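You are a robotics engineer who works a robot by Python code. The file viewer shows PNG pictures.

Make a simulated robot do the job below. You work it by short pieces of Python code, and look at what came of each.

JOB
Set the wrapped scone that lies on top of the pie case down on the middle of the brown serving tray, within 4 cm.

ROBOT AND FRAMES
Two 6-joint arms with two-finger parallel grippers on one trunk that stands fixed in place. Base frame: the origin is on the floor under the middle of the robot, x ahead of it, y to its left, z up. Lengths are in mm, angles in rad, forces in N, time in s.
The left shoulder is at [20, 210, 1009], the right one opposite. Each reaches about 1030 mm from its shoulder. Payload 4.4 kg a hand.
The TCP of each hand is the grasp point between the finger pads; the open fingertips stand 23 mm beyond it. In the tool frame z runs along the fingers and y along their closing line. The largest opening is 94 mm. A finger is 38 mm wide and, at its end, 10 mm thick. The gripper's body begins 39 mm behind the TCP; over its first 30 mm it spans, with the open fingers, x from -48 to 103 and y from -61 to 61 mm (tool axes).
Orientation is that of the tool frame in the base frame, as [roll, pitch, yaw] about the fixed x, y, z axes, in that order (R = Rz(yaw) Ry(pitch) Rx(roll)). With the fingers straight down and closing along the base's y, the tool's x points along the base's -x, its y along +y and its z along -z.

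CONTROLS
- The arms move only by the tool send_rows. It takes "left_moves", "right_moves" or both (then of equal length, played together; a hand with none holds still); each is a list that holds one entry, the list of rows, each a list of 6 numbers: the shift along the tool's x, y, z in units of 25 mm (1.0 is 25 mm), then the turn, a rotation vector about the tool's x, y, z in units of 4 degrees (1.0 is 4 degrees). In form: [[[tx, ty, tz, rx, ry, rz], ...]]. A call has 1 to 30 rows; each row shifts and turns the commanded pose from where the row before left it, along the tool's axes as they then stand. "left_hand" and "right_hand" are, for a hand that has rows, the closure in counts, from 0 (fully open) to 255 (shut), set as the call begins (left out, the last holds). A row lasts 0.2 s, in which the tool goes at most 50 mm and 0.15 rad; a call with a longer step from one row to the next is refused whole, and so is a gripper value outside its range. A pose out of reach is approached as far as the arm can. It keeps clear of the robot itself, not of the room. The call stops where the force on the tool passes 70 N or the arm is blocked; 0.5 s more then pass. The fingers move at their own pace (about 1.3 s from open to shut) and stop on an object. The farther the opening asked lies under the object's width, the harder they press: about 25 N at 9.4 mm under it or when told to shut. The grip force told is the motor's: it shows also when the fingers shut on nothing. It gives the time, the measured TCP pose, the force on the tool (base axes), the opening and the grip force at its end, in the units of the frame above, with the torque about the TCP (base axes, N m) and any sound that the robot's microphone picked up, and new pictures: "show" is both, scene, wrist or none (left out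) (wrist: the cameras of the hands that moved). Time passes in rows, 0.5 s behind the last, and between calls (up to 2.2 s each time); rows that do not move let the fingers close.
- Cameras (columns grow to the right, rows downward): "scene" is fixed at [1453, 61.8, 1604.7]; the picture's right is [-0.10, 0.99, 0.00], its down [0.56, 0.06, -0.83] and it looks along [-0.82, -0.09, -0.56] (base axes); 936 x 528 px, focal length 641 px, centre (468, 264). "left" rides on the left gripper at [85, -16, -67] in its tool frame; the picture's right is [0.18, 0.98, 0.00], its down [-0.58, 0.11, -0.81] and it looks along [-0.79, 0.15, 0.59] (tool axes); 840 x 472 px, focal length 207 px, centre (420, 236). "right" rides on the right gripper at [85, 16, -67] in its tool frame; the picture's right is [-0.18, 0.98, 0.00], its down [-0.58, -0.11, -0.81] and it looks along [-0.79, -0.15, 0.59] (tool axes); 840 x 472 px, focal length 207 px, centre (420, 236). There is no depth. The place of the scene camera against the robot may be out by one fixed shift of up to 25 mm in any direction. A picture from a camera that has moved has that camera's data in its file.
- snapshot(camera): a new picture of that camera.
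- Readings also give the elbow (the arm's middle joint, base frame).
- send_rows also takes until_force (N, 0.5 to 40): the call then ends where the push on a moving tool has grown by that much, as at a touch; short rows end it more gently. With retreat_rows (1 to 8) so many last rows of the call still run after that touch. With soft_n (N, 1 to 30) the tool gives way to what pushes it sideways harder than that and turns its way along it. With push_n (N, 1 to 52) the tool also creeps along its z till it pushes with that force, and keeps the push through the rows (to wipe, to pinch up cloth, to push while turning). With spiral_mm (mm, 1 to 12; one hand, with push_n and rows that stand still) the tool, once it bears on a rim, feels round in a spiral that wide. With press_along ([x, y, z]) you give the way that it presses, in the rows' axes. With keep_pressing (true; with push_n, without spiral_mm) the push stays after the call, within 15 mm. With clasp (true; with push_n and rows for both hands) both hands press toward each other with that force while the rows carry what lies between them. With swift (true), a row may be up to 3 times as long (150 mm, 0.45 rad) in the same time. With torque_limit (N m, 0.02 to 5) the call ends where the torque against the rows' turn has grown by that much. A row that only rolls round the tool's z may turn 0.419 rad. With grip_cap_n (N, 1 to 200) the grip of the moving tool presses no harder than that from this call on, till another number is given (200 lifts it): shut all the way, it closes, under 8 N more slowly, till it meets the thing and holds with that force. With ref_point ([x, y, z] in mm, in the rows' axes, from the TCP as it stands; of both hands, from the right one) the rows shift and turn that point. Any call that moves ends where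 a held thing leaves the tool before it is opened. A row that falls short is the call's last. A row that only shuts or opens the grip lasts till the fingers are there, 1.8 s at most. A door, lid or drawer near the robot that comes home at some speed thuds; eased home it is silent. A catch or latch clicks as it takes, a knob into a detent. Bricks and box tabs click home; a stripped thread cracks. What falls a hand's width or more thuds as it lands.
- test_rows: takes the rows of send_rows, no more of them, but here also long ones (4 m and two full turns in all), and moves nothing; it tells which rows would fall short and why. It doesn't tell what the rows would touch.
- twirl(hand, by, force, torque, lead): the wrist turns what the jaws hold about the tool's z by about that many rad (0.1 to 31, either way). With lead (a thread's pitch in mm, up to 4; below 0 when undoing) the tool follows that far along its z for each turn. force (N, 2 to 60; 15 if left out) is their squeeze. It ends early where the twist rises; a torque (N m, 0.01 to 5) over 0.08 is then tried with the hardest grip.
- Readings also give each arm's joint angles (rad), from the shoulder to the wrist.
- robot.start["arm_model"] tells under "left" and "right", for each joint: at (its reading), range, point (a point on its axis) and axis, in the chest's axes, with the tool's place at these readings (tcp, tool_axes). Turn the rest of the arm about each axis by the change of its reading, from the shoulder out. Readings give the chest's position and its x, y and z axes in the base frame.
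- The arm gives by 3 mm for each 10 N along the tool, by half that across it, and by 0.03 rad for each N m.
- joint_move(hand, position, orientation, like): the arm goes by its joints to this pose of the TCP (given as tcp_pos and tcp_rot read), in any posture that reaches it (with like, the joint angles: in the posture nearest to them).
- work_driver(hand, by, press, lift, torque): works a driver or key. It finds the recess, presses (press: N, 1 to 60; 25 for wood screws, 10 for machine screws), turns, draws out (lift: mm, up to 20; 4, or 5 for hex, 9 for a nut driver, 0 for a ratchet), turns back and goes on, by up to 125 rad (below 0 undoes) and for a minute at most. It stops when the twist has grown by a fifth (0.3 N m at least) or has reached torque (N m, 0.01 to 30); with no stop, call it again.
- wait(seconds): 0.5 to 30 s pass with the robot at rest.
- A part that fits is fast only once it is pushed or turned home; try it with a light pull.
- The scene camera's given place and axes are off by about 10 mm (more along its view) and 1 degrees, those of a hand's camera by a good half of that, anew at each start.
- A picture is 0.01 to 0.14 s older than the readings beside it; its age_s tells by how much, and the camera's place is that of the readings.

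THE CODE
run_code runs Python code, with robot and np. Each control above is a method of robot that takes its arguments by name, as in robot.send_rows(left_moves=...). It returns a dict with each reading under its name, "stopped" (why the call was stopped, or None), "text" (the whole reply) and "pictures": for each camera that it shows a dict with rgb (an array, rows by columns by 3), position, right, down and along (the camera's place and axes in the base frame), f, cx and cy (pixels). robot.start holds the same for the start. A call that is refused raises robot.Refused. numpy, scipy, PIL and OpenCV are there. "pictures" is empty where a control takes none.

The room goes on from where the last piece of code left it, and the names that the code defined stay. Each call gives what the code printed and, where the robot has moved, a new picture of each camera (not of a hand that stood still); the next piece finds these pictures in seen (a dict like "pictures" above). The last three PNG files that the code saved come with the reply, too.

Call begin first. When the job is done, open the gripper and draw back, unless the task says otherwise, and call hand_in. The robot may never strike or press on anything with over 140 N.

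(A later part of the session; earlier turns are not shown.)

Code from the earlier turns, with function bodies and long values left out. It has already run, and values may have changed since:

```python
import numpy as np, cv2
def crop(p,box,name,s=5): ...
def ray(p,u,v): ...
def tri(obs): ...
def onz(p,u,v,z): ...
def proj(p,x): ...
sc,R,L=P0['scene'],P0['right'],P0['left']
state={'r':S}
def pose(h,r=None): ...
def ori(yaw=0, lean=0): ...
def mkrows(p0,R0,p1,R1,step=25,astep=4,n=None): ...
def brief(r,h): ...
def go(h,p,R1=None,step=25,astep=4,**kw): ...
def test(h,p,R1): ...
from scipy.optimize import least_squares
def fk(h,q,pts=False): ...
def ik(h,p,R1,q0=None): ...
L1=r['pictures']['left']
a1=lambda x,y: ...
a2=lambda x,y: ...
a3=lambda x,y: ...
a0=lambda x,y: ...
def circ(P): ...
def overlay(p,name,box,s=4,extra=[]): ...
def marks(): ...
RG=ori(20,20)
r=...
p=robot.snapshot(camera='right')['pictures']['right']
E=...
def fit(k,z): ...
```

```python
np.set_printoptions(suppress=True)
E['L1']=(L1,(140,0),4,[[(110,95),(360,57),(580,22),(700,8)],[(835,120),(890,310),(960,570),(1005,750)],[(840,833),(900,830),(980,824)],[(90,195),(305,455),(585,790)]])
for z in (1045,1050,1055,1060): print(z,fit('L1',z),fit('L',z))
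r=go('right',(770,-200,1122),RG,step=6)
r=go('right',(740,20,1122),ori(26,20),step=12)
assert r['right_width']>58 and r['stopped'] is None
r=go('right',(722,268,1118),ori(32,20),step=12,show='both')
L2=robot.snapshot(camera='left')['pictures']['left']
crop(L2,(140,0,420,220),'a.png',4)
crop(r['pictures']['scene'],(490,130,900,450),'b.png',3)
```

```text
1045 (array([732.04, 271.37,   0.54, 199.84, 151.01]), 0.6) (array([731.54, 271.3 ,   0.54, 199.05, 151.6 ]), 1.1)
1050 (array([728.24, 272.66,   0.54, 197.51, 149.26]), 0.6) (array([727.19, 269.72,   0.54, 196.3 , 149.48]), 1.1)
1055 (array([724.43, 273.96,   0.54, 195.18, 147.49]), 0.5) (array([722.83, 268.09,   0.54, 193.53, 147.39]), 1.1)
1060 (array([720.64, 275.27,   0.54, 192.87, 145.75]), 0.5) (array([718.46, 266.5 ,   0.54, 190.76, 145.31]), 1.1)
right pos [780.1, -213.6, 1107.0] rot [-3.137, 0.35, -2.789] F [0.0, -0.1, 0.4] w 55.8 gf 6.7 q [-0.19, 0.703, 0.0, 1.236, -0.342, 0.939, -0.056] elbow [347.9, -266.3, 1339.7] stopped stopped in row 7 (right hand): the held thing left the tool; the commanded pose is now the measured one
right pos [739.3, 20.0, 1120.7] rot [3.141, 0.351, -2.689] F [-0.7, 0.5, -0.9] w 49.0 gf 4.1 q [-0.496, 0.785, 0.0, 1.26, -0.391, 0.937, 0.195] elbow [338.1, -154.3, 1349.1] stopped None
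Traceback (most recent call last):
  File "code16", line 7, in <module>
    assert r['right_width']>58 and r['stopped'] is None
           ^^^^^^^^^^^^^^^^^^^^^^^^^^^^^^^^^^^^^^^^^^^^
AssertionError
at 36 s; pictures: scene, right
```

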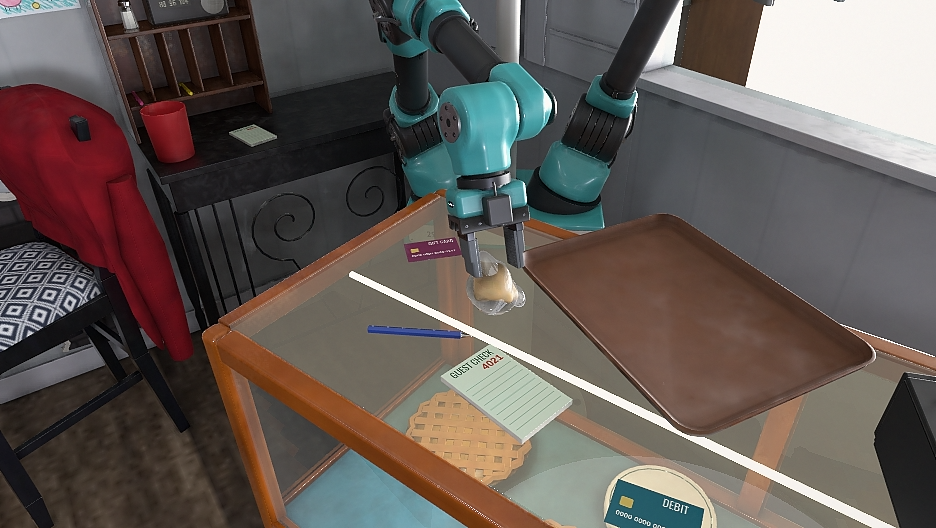

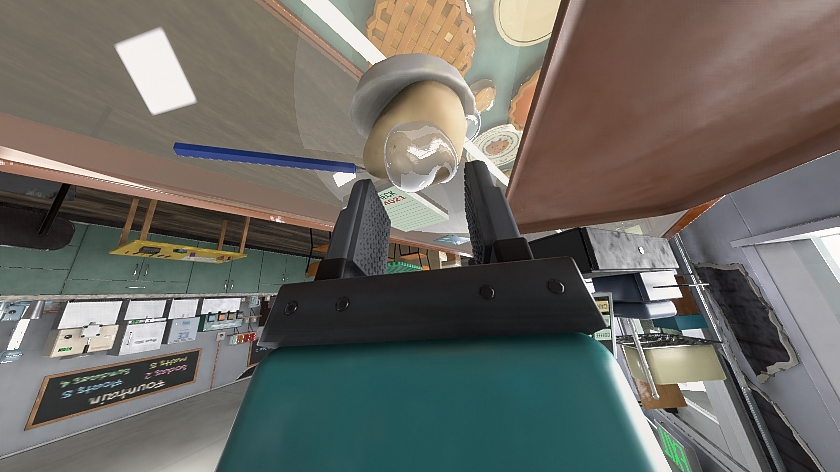

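```python
print(state['r']['text'])
r=robot.send_rows(right_moves=[[[0]*6]*2],show='both');state['r']=r;print(r['text'])
R7=r['pictures']['right'];sc7=r['pictures']['scene']
L2=robot.snapshot(camera='left')['pictures']['left']
crop(R7,(300,20,560,260),'a.png',4)
crop(sc7,(420,200,580,350),'b.png',6)
crop(L2,(0,0,280,220),'c.png',4)
```

```text
t: 36.4
left_tcp_pos: [483.8, 419.2, 1407.9]
left_tcp_rot: [-3.141, 0.001, -2.883]
left_force: [-0.2, 0.7, 0.1]
left_torque: [0.0, -0.05, 0.02]
left_width: 94.3
left_finger_force: 0.0
left_joint angles: [-0.143, 0.164, 0.0, 1.147, -0.36, 1.862, 0.302]
left_elbow: [135.1, 350.9, 1442.4]
right_tcp_pos: [739.3, 20.0, 1120.7]
right_tcp_rot: [3.141, 0.351, -2.689]
right_force: [-0.7, 0.5, -0.9]
right_torque: [0.0, 0.01, -0.05]
right_width: 49.0
right_finger_force: 4.1
right_joint angles: [-0.496, 0.785, 0.0, 1.26, -0.391, 0.937, 0.195]
right_elbow: [338.1, -154.3, 1349.1]
right joints allow a turn about the tool's z of: [2.793, -3.142]
chest position: [0.0, -0.7, 1008.9]
chest axes: [[1.0, 0.0, 0.0], [0.0, 1.0, 0.0], [0.0, 0.0, 1.0]]
t: 36.9
left_tcp_pos: [483.7, 419.2, 1407.9]
left_tcp_rot: [-3.141, 0.001, -2.883]
left_force: [0.0, -0.2, -0.1]
left_mean force: [-0.3, 0.3, -0.16]
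left_torque: [-0.02, 0.02, -0.01]
left_width: 94.3
left_finger_force: 0.0
left_joint angles: [-0.143, 0.164, 0.0, 1.147, -0.36, 1.862, 0.302]
left_elbow: [135.1, 350.9, 1442.4]
right_tcp_pos: [739.3, 19.9, 1120.7]
right_tcp_rot: [-3.141, 0.351, -2.689]
right_force: [-0.4, 0.1, -0.8]
right_mean force: [-0.22, 0.06, -0.54]
right_torque: [0.0, 0.02, 0.02]
right_width: 48.6
right_finger_force: 2.9
right_joint angles: [-0.496, 0.785, 0.0, 1.26, -0.391, 0.937, 0.195]
right_elbow: [338.1, -154.3, 1349.1]
right joints allow a turn about the tool's z of: [2.793, -3.142]
chest position: [0.0, -0.7, 1008.9]
chest axes: [[1.0, 0.0, 0.0], [0.0, 1.0, 0.0], [0.0, 0.0, 1.0]]
at 37 s; pictures: scene, a.png, b.png, c.png
```

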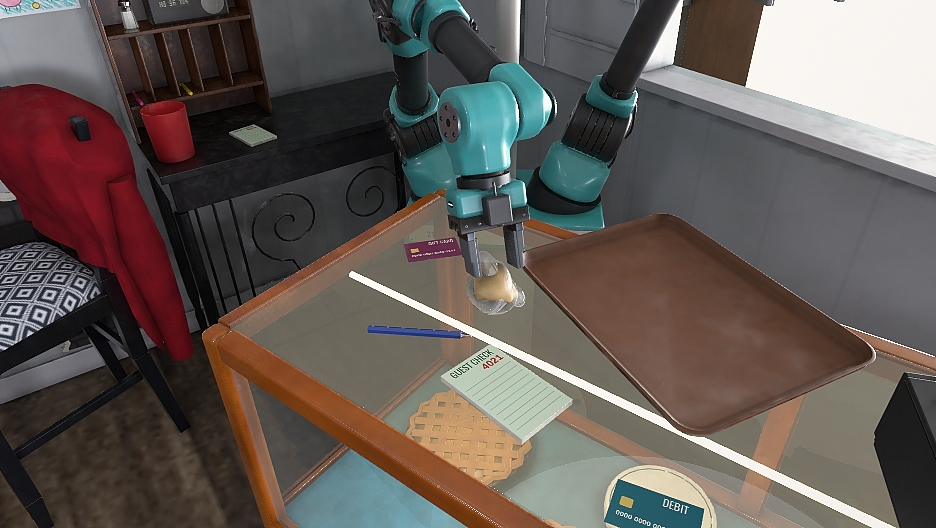

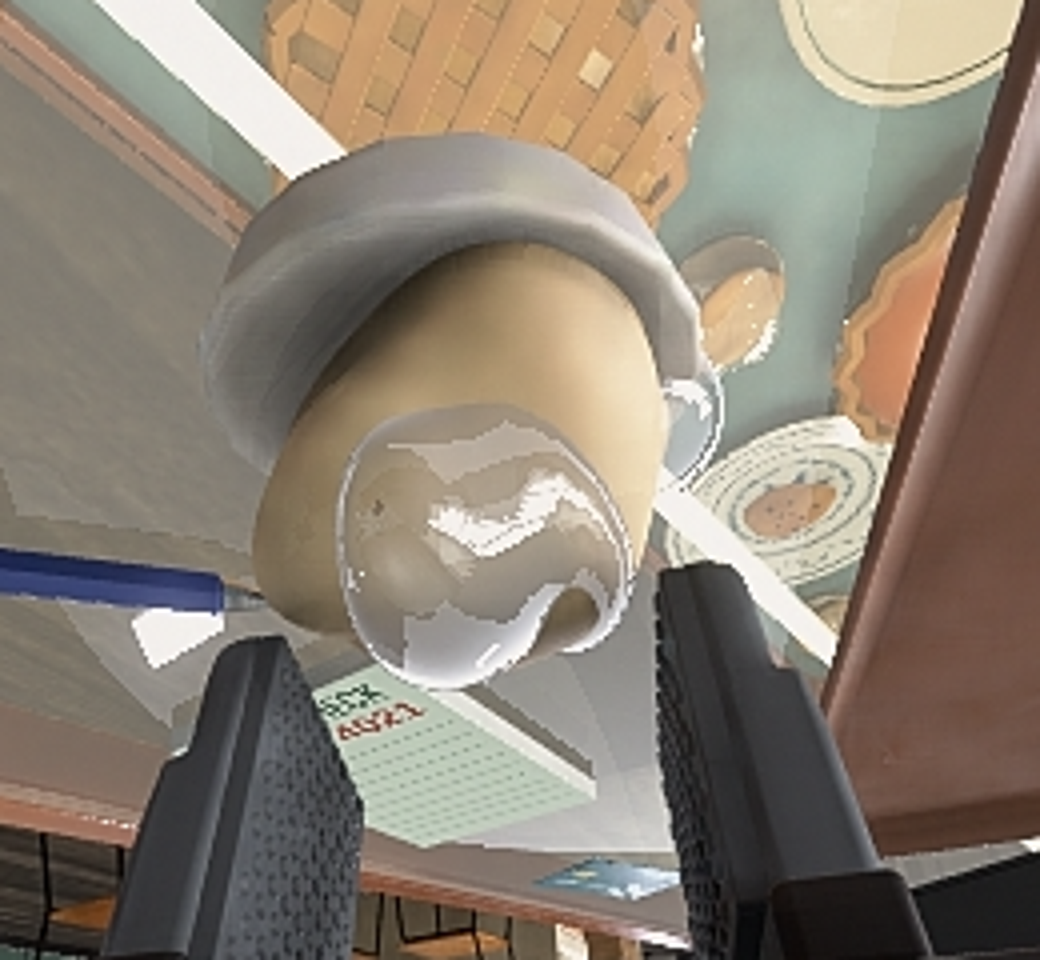

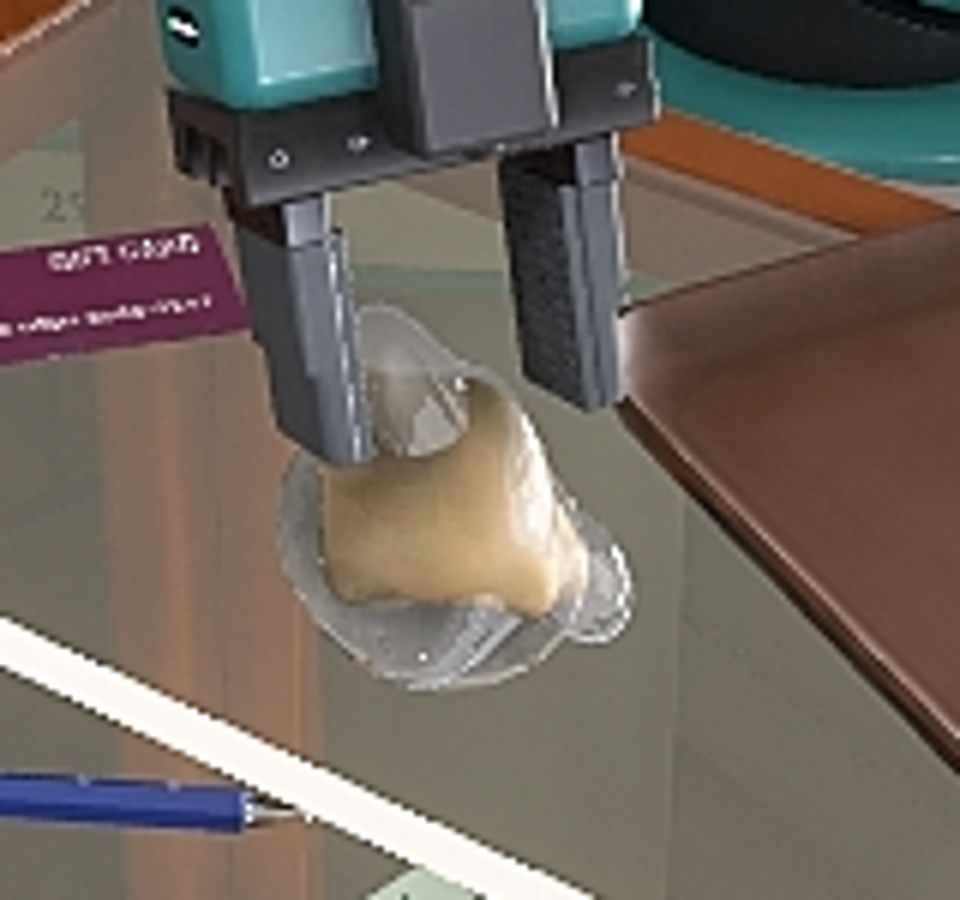

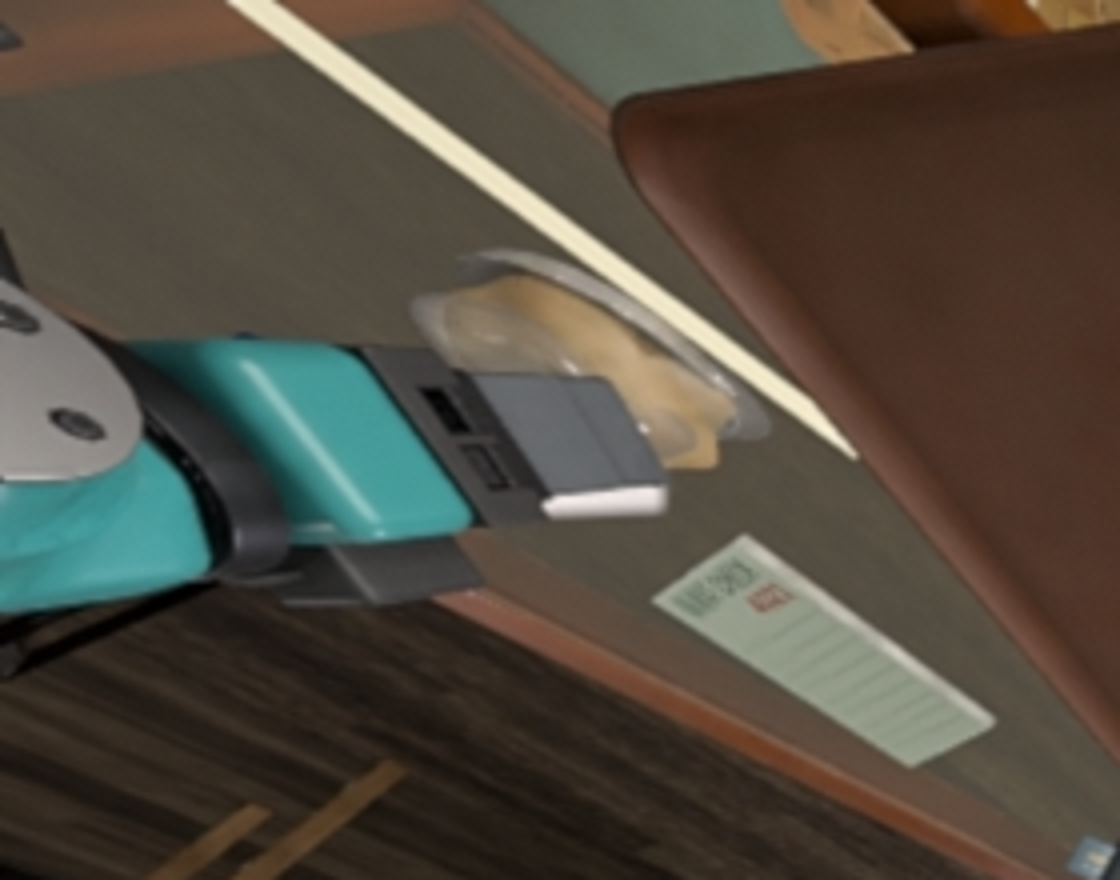

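```python
print('speck',tri([(R7,300+378/4-.5,20+508/4-.5),(L2,460/4,325/4)]))
print('tab',tri([(R7,300+722/4-.5,20+415/4-.5),(L2,770/4,428/4),(sc7,420+630/6,200+595/6)]))
print('tab before',tri([(R,360+578/8,180+345/8),(L,140+768/8,140+490/8),(sc,190+695/6,260+450/6)]))
rimA=[(R7,300+x/4-.5,20+y/4-.5) for x,y in [(205,375),(215,320),(260,265),(340,225),(440,205),(540,210),(630,250),(690,310)]]
rimB=[(sc7,420+x/6-.5,200+y/6-.5) for x,y in [(280,520),(290,575),(330,630),(380,665),(440,678),(510,665),(560,635),(585,590)]]
rimC=[(L2,x/4-.5,y/4-.5) for x,y in [(460,262),(510,255),(570,275),(640,320),(700,370),(735,410)]]
for z in (1046,1055,1065,1075):
    print(z,[circ([onz(*o,z) for o in rr]) for rr in (rimA,rimB,rimC)])
```

```text
speck (array([ 716.5,    1.3, 1090.1]), [0.1, 0.1])
tab (array([ 733.9,   66.5, 1054.6]), [7.9, 7.2, 5.9])
tab before (array([ 835.3, -214.2, 1053.6]), [2.4, 5.3, 3.8])
1046 [(array([753.9,  22.4]), 43.2), (array([706.9,  19.2]), 38.8), (array([756.4,   4.3]), 48.9)]
1055 [(array([744.6,  19.5]), 39.7), (array([718.9,  19.9]), 38.2), (array([749. ,  12.2]), 47.9)]
1065 [(array([734.1,  16.3]), 35.7), (array([732.2,  20.7]), 37.5), (array([740.8,  21. ]), 46.7)]
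1075 [(array([723.7,  13. ]), 31.7), (array([745.6,  21.5]), 36.7), (array([732.6,  29.9]), 45.5)]
at 37 s; pictures: none, as the robot has not moved
```

```python
def still(n=4,**kw):
    r=robot.send_rows(right_moves=[[[0]*6]*n],**kw);state['r']=r
    print('  still t',r['t'],'z',r['right_tcp_pos'][2],'w',r['right_width'],'gf',r['right_finger_force'],'meanF',r.get('right_mean force'),r['stopped']);return r
p,_=pose('right')
r=go('right',p+[0,0,-16],step=2)
r=still(4)
if r['right_mean force'][2]<-0.3:
    p,_=pose('right');r=go('right',p+[0,0,-5],step=1.5);r=still(4)
r=still(1,show='both')
crop(r['pictures']['right'],(300,20,560,260),'a.png',4)
crop(r['pictures']['scene'],(420,200,580,350),'b.png',6)
```

```text
right pos [740.3, 18.1, 1108.7] rot [-3.141, 0.357, -2.69] F [2.6, -1.8, 7.8] w 47.6 gf 4.5 q [-0.489, 0.789, 0.0, 1.286, -0.398, 0.902, 0.204] elbow [339.2, -153.4, 1346.0] stopped None
  still t 40.2 z 1108.1 w 47.2 gf 2.9 meanF [2.08, -1.51, 6.26] None
  still t 40.9 z 1107.8 w 46.8 gf 4.1 meanF [0.9, -0.33, 5.05] None
at 42 s; pictures: scene, right, a.png, b.png
```

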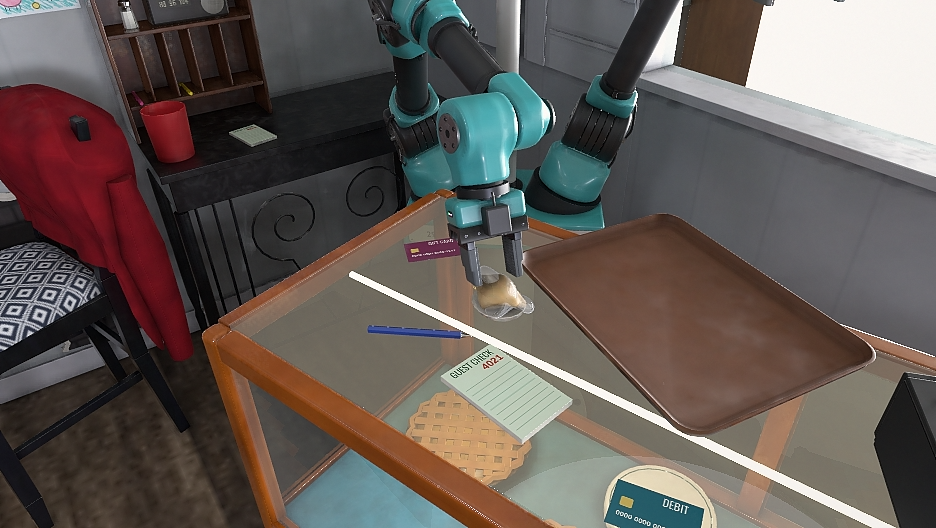

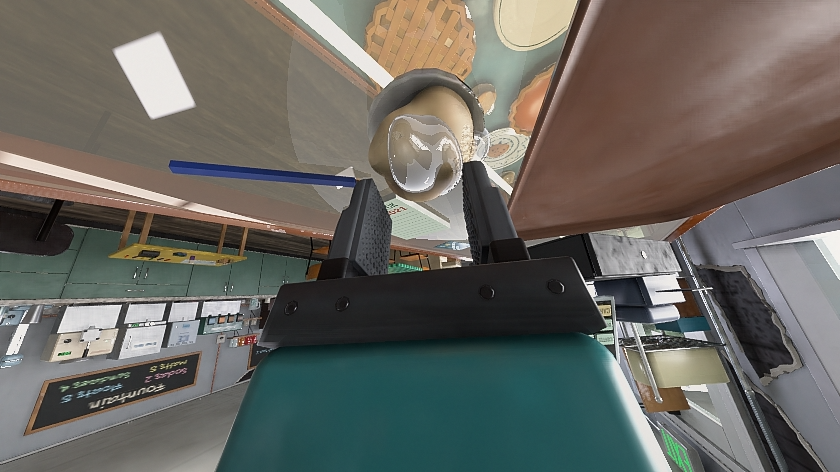

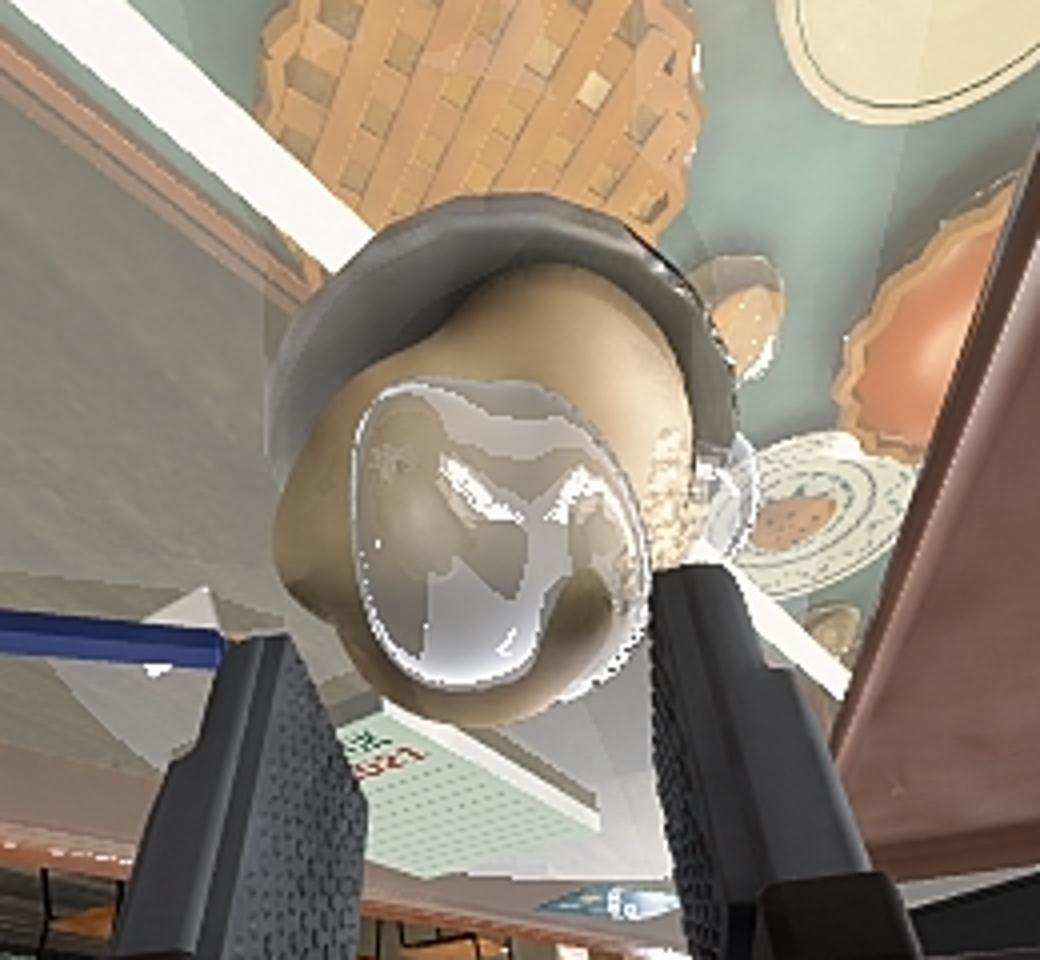

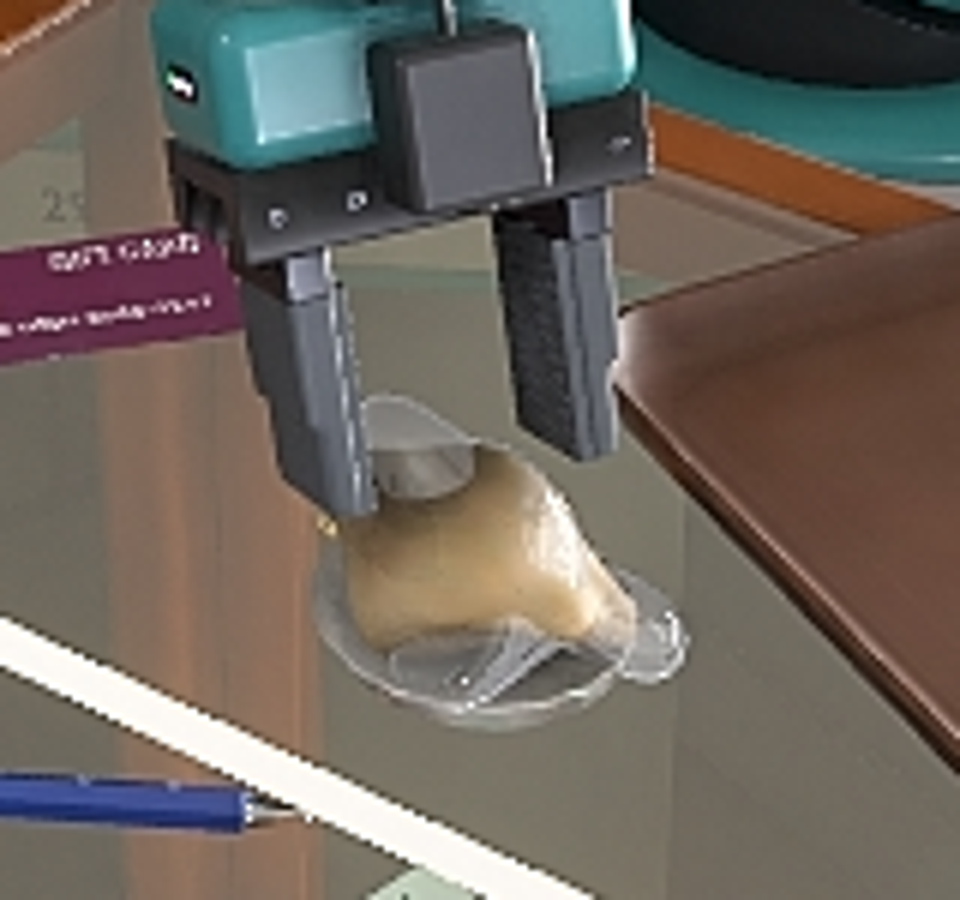

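```python
r=robot.send_rows(right_moves=[[[0,0,-.06,0,0,0]]*2+[[0]*6]*6],right_hand=0);state['r']=r;brief(r,'right')
p,_=pose('right')
r=go('right',p+[-8,-4,25],ori(26,20),step=4)
r=still(2,show='both');R8=r['pictures']['right'];sc8=r['pictures']['scene']
L3=robot.snapshot(camera='left')['pictures']['left']
crop(R8,(300,0,560,240),'a.png',4)
crop(sc8,(420,200,580,350),'b.png',6)
crop(L3,(0,0,280,220),'c.png',4)
```

```text
right pos [738.3, 16.9, 1107.4] rot [-3.141, 0.347, -2.689] F [-0.2, -0.3, -0.9] w 94.1 gf 0.0 q [-0.489, 0.789, 0.0, 1.288, -0.398, 0.909, 0.204] elbow [339.3, -151.7, 1348.6] stopped None
right pos [732.1, 16.0, 1133.7] rot [-3.141, 0.347, -2.689] F [-0.1, -0.3, -0.4] w 94.1 gf 0.0 q [-0.503, 0.761, 0.0, 1.274, -0.387, 0.953, 0.197] elbow [329.7, -157.4, 1358.9] stopped None
  still t 47.5 z 1133.7 w 94.1 gf 0.1 meanF [-0.07, -0.04, -0.27] None
at 48 s; pictures: scene, right, a.png, b.png, c.png
```

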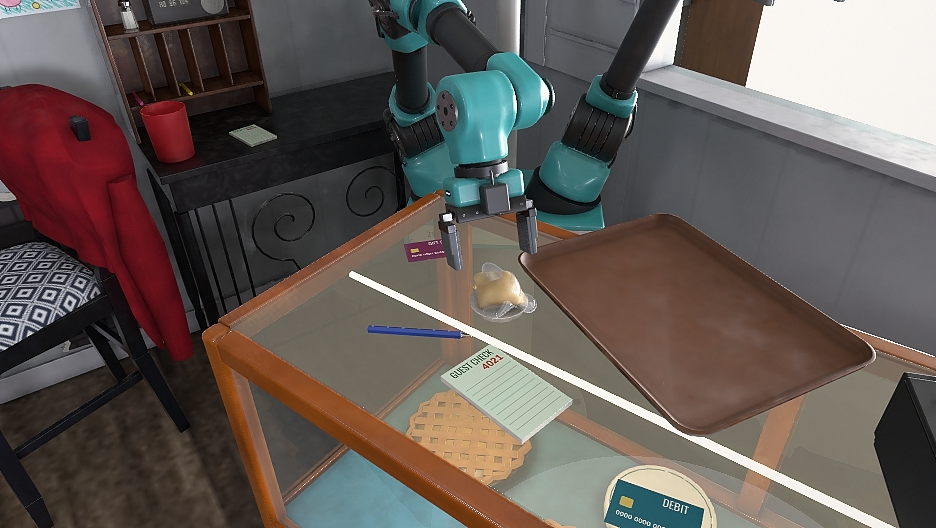

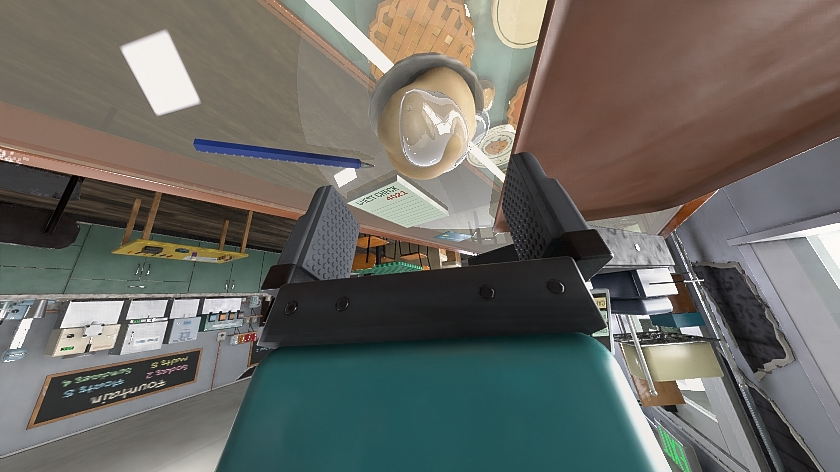

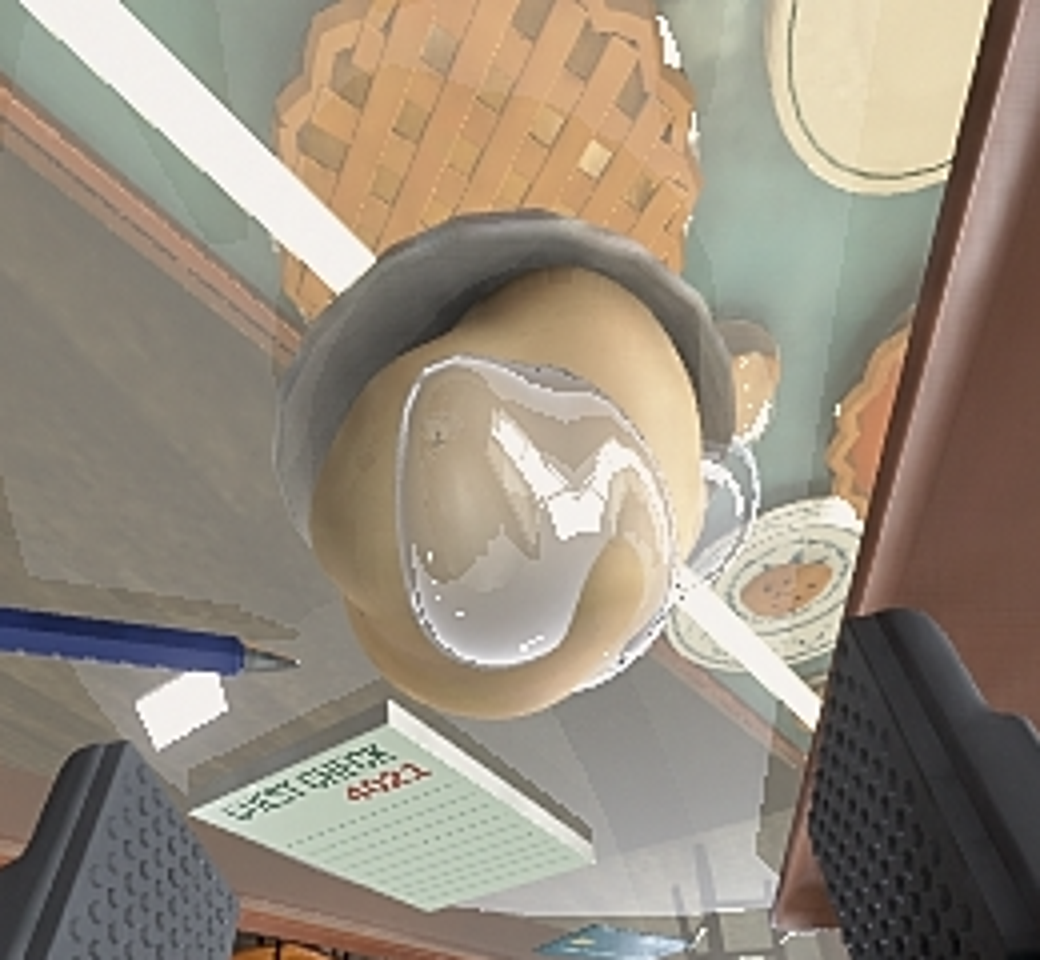

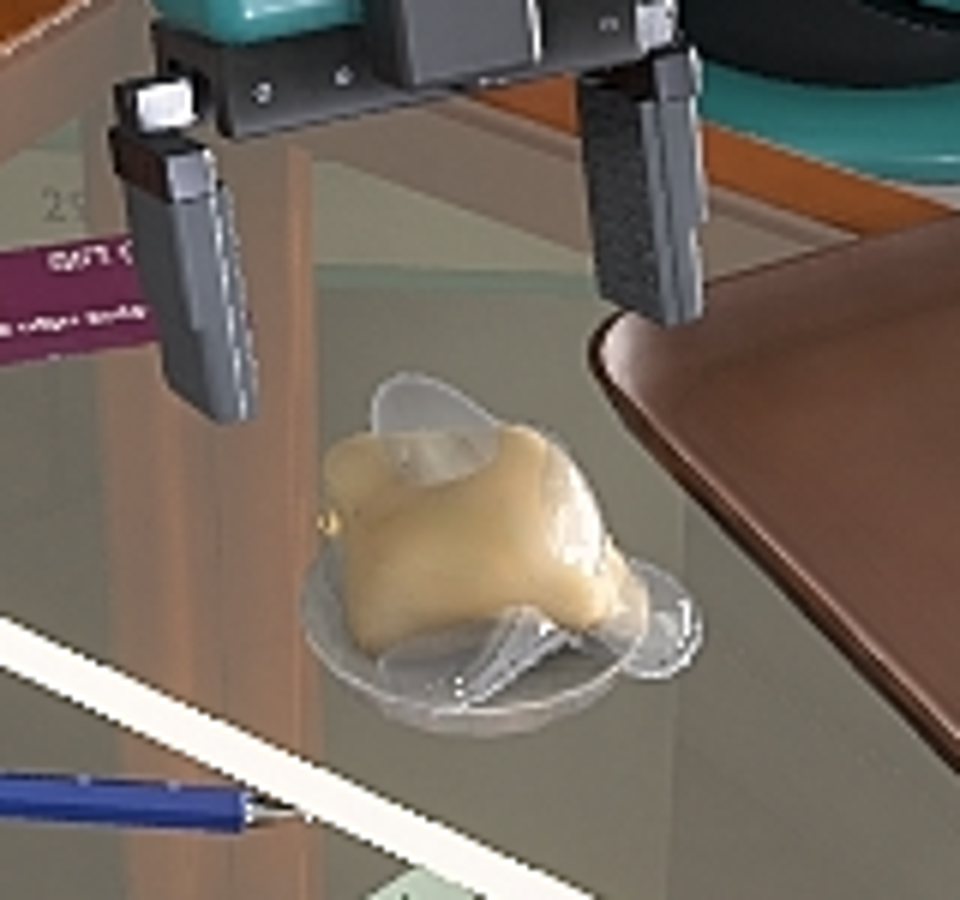

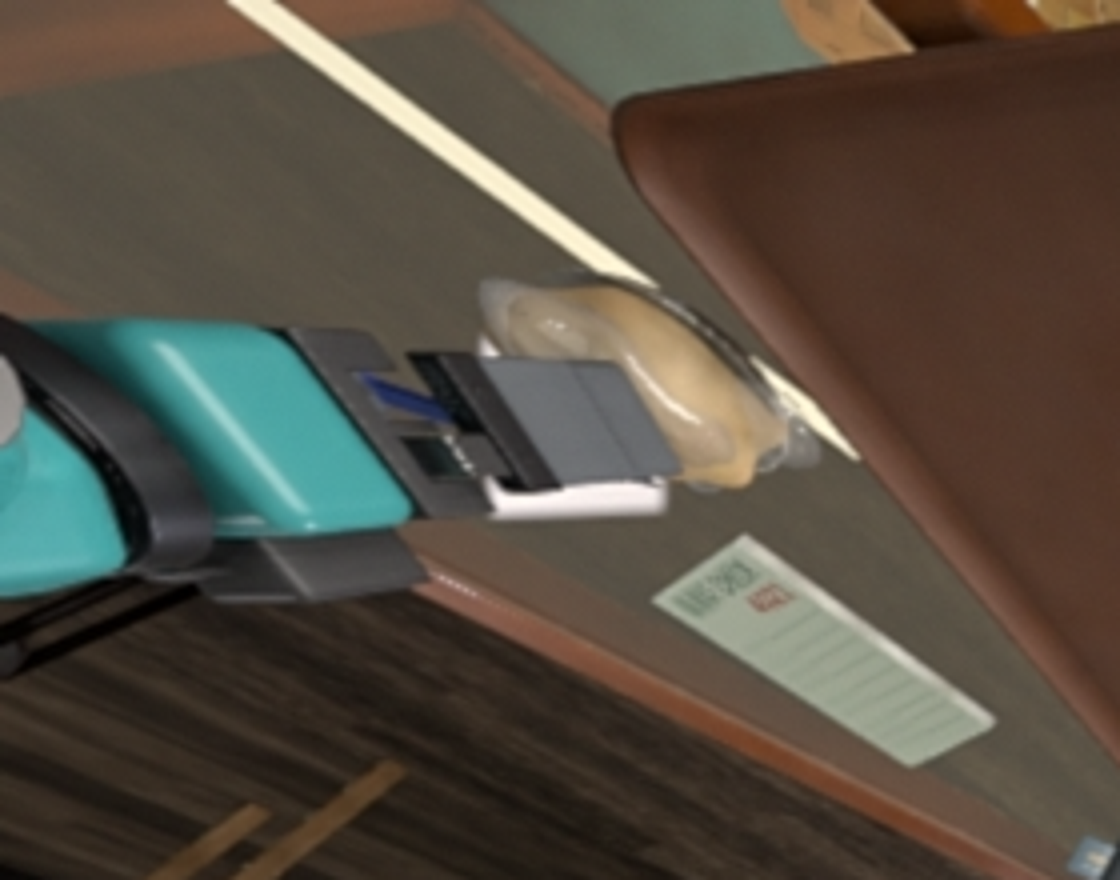

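```python
rimA=[(R8,300+x/4-.5,y/4-.5) for x,y in [(285,500),(280,420),(310,345),(370,285),(440,245),(530,225),(620,250),(690,300),(730,380)]]
rimB=[(sc8,420+x/6-.5,200+y/6-.5) for x,y in [(303,600),(315,650),(380,697),(450,712),(520,710),(600,685),(640,640),(645,600)]]
for z in (1042,1046,1050,1055):
    print(z,[circ([onz(*o,z) for o in rr]) for rr in (rimA,rimB)])
print('tab',onz(R8,300+750/4,510/4,1043))
print('pen tip',onz(R8,300+298/4,663/4,1040),'pad corners',onz(R8,300+390/4,703/4,1045),onz(R8,300+190/4,812/4,1045),onz(R8,300+595/4,862/4,1045))
r=go('right',(700,0,1200),ori(20,15),step=12)
r=go('right',(560,-290,1300),ori(0,0),step=22)
for y in (-59,-45):
  for p in [(745,20,1062),(745,20,1160),(724,270,1065),(724,270,1120)]:
    print(y,p,*ik('left',np.array(p),ori(y,0))[:2])
print(test('left',(745,20,1170),ori(-55,0)))
```

```text
1042 [(array([744.8,  29.5]), 40.2), (array([714.6,  29.2]), 41.5)]
1046 [(array([741.2,  28. ]), 38.9), (array([719.8,  29.4]), 41.2)]
1050 [(array([737.6,  26.6]), 37.6), (array([725.1,  29.7]), 40.9)]
1055 [(array([733.2,  24.8]), 36.1), (array([731.7,  30. ]), 40.5)]
tab [ 741.    78.4 1043. ]
pen tip [ 810.3   -2.4 1040. ] pad corners [ 815.6   21.1 1045. ] [ 887.4  -30.5 1045. ] [ 909.1  119.1 1045. ]
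right pos [698.5, -0.7, 1197.8] rot [-3.139, 0.272, -2.789] F [0.2, -0.3, 0.3] w 94.1 gf 0.2 q [-0.541, 0.689, 0.0, 1.229, -0.379, 1.157, 0.286] elbow [303.4, -164.2, 1382.1] stopped None
right pos [558.9, -293.2, 1302.1] rot [3.135, -0.008, -3.134] F [0.6, -0.2, -0.6] w 94.1 gf 0.0 q [-0.272, 0.279, 0.0, 1.374, -0.328, 1.59, 0.278] elbow [181.6, -315.1, 1433.2] stopped None
-59 (745, 20, 1062) [-0.43  0.94  0.    1.05 -0.33  1.32 -0.49] 0.0
-59 (745, 20, 1160) [-0.47  0.94  0.    0.79 -0.31  1.57 -0.54] 0.0
-59 (724, 270, 1065) [-0.13  0.71  0.    1.28 -0.37  1.22 -0.76] 0.0
-59 (724, 270, 1120) [-0.15  0.69  0.    1.17 -0.35  1.35 -0.79] 0.0
-45 (745, 20, 1062) [-0.43  0.94  0.    1.05 -0.33  1.32 -0.25] 0.0
-45 (745, 20, 1160) [-0.47  0.94  0.    0.79 -0.31  1.57 -0.29] 0.0
-45 (724, 270, 1065) [-0.13  0.71  0.    1.28 -0.37  1.22 -0.52] 0.0
-45 (724, 270, 1120) [-0.15  0.69  0.    1.17 -0.35  1.35 -0.54] 0.0
every row is in reach
at 53 s; pictures: scene, right
```

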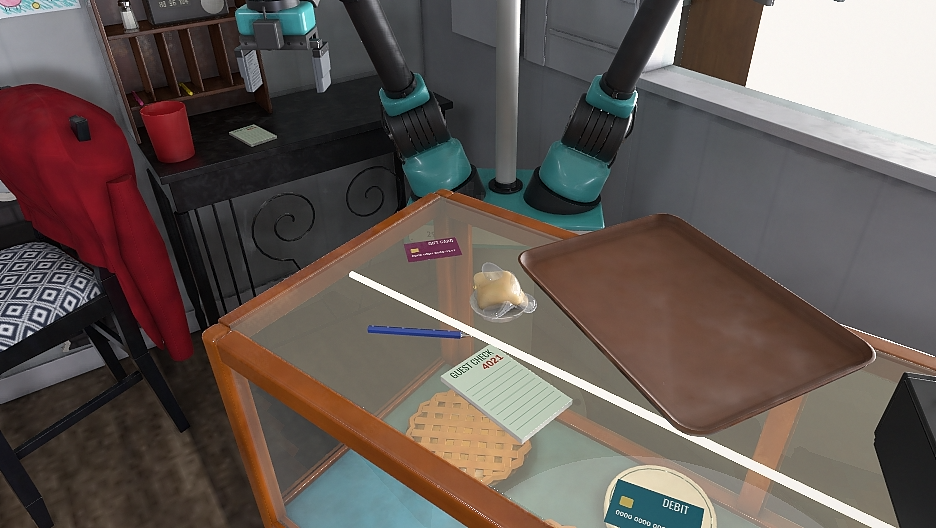

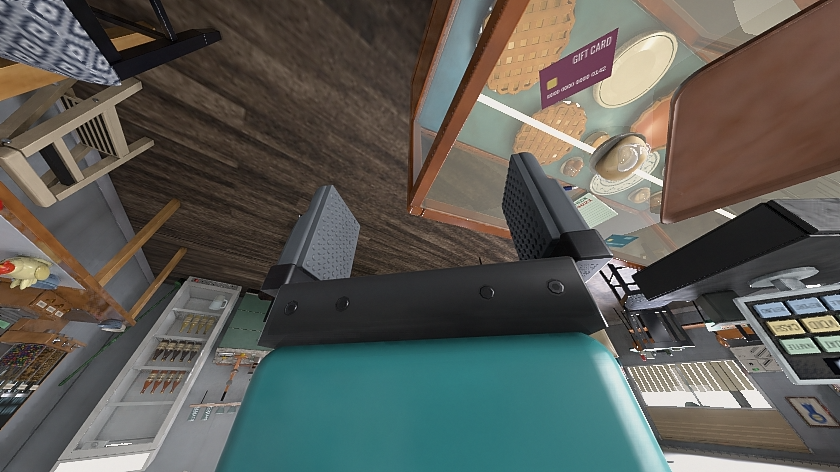

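```python
RL=ori(-57,0)
r=go('left',(640,180,1290),ori(-25,0),step=22,astep=3.5)
assert r['stopped'] is None
r=go('left',(730,44,1170),RL,step=16,astep=3,show='wrist');L4=r['pictures']['left']
def marks(h):
    P,Rr=pose(h);w=state['r'][h+'_width']/2
    return [(P+Rr.apply([x,y,z]),(255,0,0)) for x in (-19,0,19) for y in (-w,w) for z in (23,0)]+[(P,(255,255,0))]
def mkring(c,rad=39.5): return [(np.array([c[0]+rad*np.cos(t),c[1]+rad*np.sin(t),c[2]]),(0,255,0)) for t in np.linspace(0,6.28,30)]
overlay(L4,'a.png',(280,50,600,290),3,marks('left')+mkring((741,27,1046)))
```

```text
left pos [640.1, 178.1, 1291.1] rot [-3.138, -0.001, 2.707] F [-0.1, 0.5, 0.4] w 94.3 gf 0.0 q [-0.396, 0.527, 0.0, 1.114, -0.319, 1.641, -0.038] elbow [268.9, 245.4, 1403.6] stopped None
left pos [728.6, 46.3, 1168.5] rot [3.138, -0.001, 2.153] F [-0.2, -0.1, -0.7] w 94.3 gf 0.2 q [-0.452, 0.855, 0.0, 0.925, -0.318, 1.522, -0.497] elbow [360.7, 148.1, 1326.1] stopped None
at 59 s; pictures: scene, left, a.png
```

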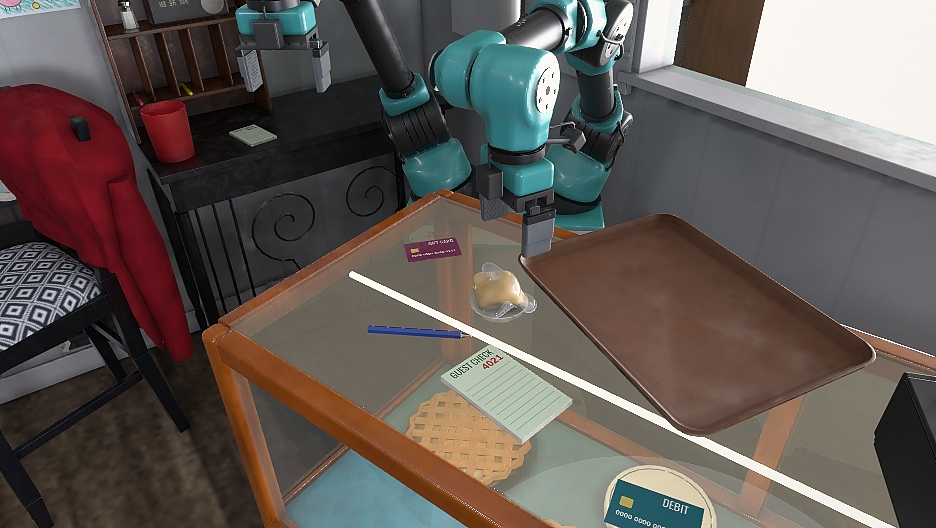

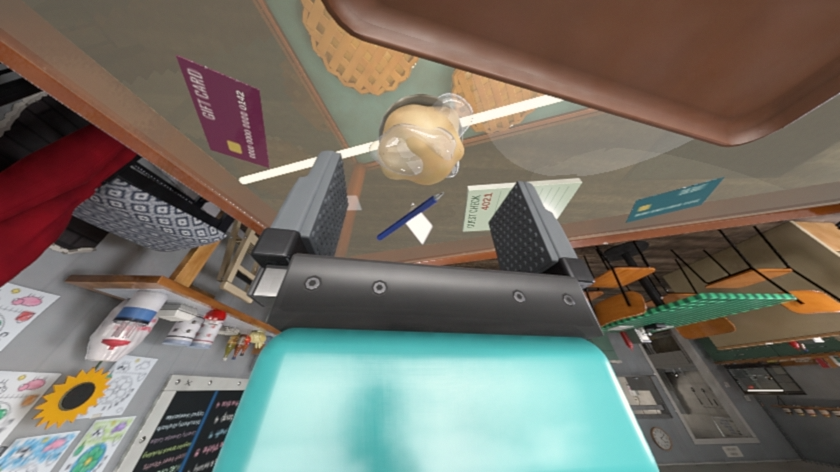

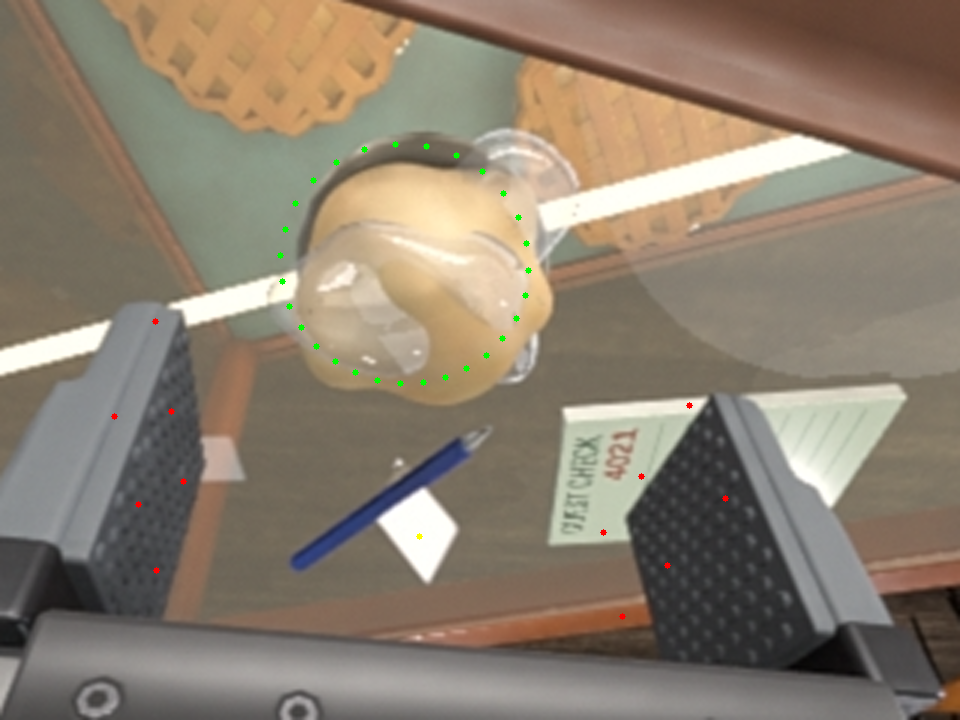

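```python
r=go('left',(741,27,1135),RL,step=8)
r=go('left',(741,27,1100),RL,step=5,until_force=2.5,show='both');L5=r['pictures']['left']
overlay(L5,'a.png',(280,50,600,290),3,marks('left')+mkring((741,27,1046)))
crop(r['pictures']['scene'],(420,200,580,350),'b.png',6)
```

```text
left pos [740.8, 26.6, 1134.4] rot [3.138, -0.002, 2.144] F [0.3, 0.2, 0.1] w 94.3 gf 0.1 q [-0.454, 0.909, 0.0, 0.918, -0.319, 1.478, -0.49] elbow [375.5, 134.5, 1307.6] stopped None
left pos [740.3, 27.4, 1101.7] rot [-3.141, 0.006, 2.143] F [1.1, 0.3, -1.2] w 94.3 gf 0.1 q [-0.438, 0.908, 0.0, 1.005, -0.318, 1.388, -0.478] elbow [379.3, 140.0, 1304.8] stopped None
at 63 s; pictures: scene, left, a.png, b.png
```

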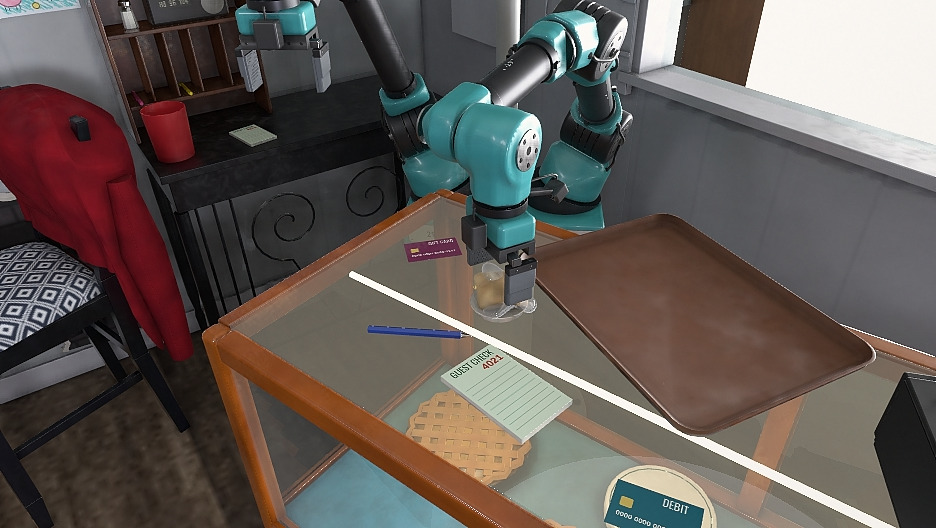

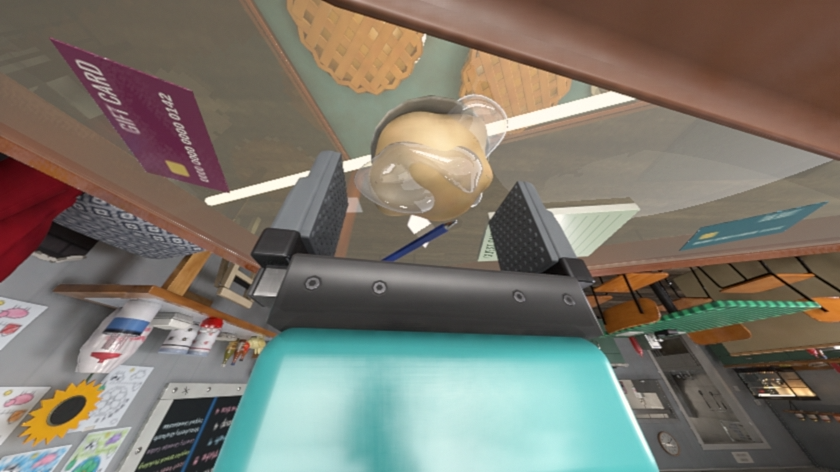

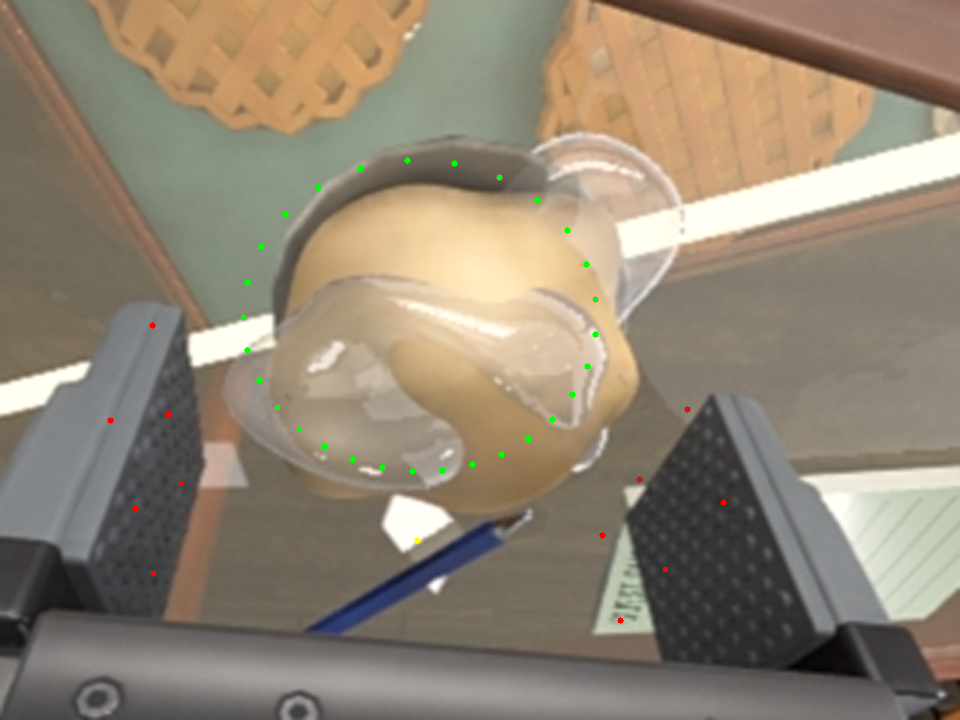

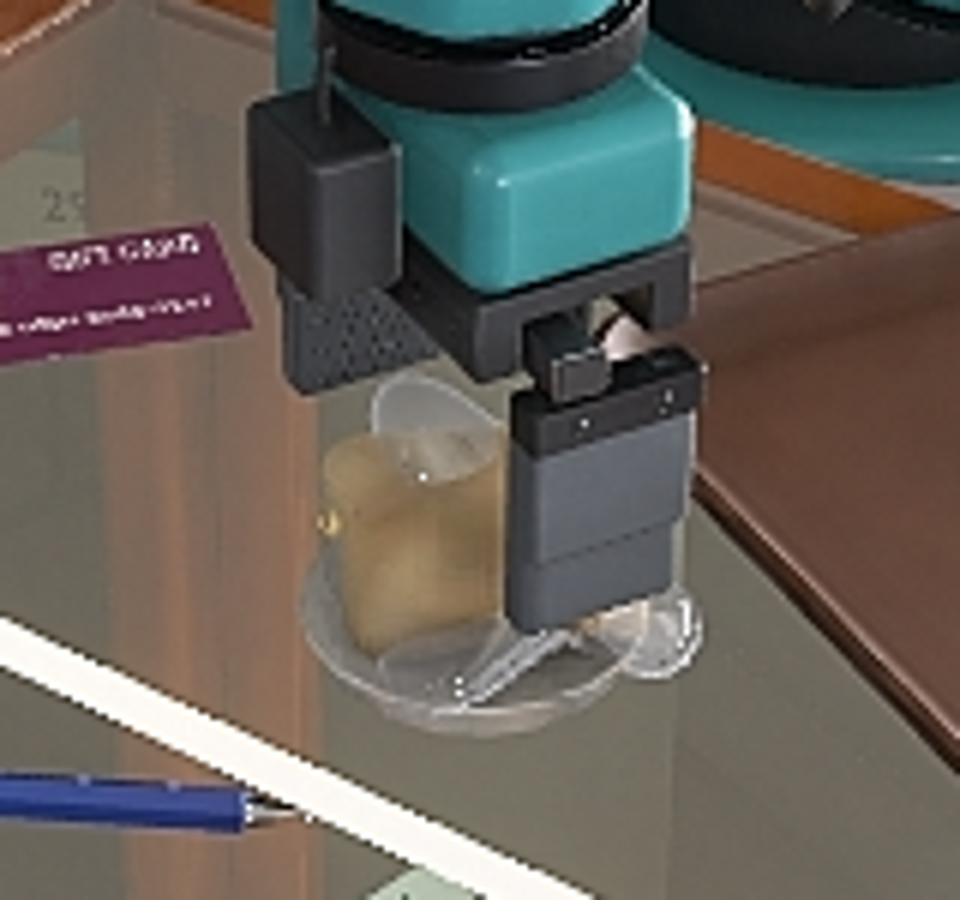

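```python
r=go('left',(741,27,1072),RL,step=4,until_force=2.5)
if r['stopped'] is None:
    r=go('left',(741,27,1054),RL,step=1.2,until_force=2.5)
def still(h,n=4,**kw):
    r=robot.send_rows(**{h+'_moves':[[[0]*6]*n]},**kw);state['r']=r
    print('  still t',r['t'],'pos',r[h+'_tcp_pos'],'w',r[h+'_width'],'gf',r[h+'_finger_force'],'meanF',r.get(h+'_mean force'),'T',r[h+'_torque'],r['stopped']);return r
r=still('left',2,show='both')
overlay(r['pictures']['left'],'a.png',(280,50,600,290),3,marks('left')+mkring((741,27,1046)))
crop(r['pictures']['scene'],(420,200,580,350),'b.png',6)
```

```text
left pos [742.8, 26.1, 1072.3] rot [-3.141, 0.006, 2.143] F [0.2, 0.3, 0.9] w 94.3 gf 0.0 q [-0.426, 0.918, 0.0, 1.059, -0.325, 1.323, -0.468] elbow [380.5, 142.0, 1300.2] stopped None
left pos [739.3, 27.1, 1057.0] rot [-3.139, -0.001, 2.143] F [0.2, -0.6, 0.2] w 94.2 gf 0.1 q [-0.421, 0.922, 0.0, 1.089, -0.33, 1.297, -0.459] elbow [383.4, 144.4, 1300.5] stopped stopped in row 13 (left hand): the force on the tool changed by as much as was asked; the commanded pose now lies on the row's line, as far along as the tool got
  still t 68.5 pos [739.4, 27.2, 1057.0] w 94.2 gf 0.1 meanF [-0.05, -0.35, 0.17] T [0.01, 0.0, -0.01] None
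at 69 s; pictures: scene, left, a.png, b.png
```

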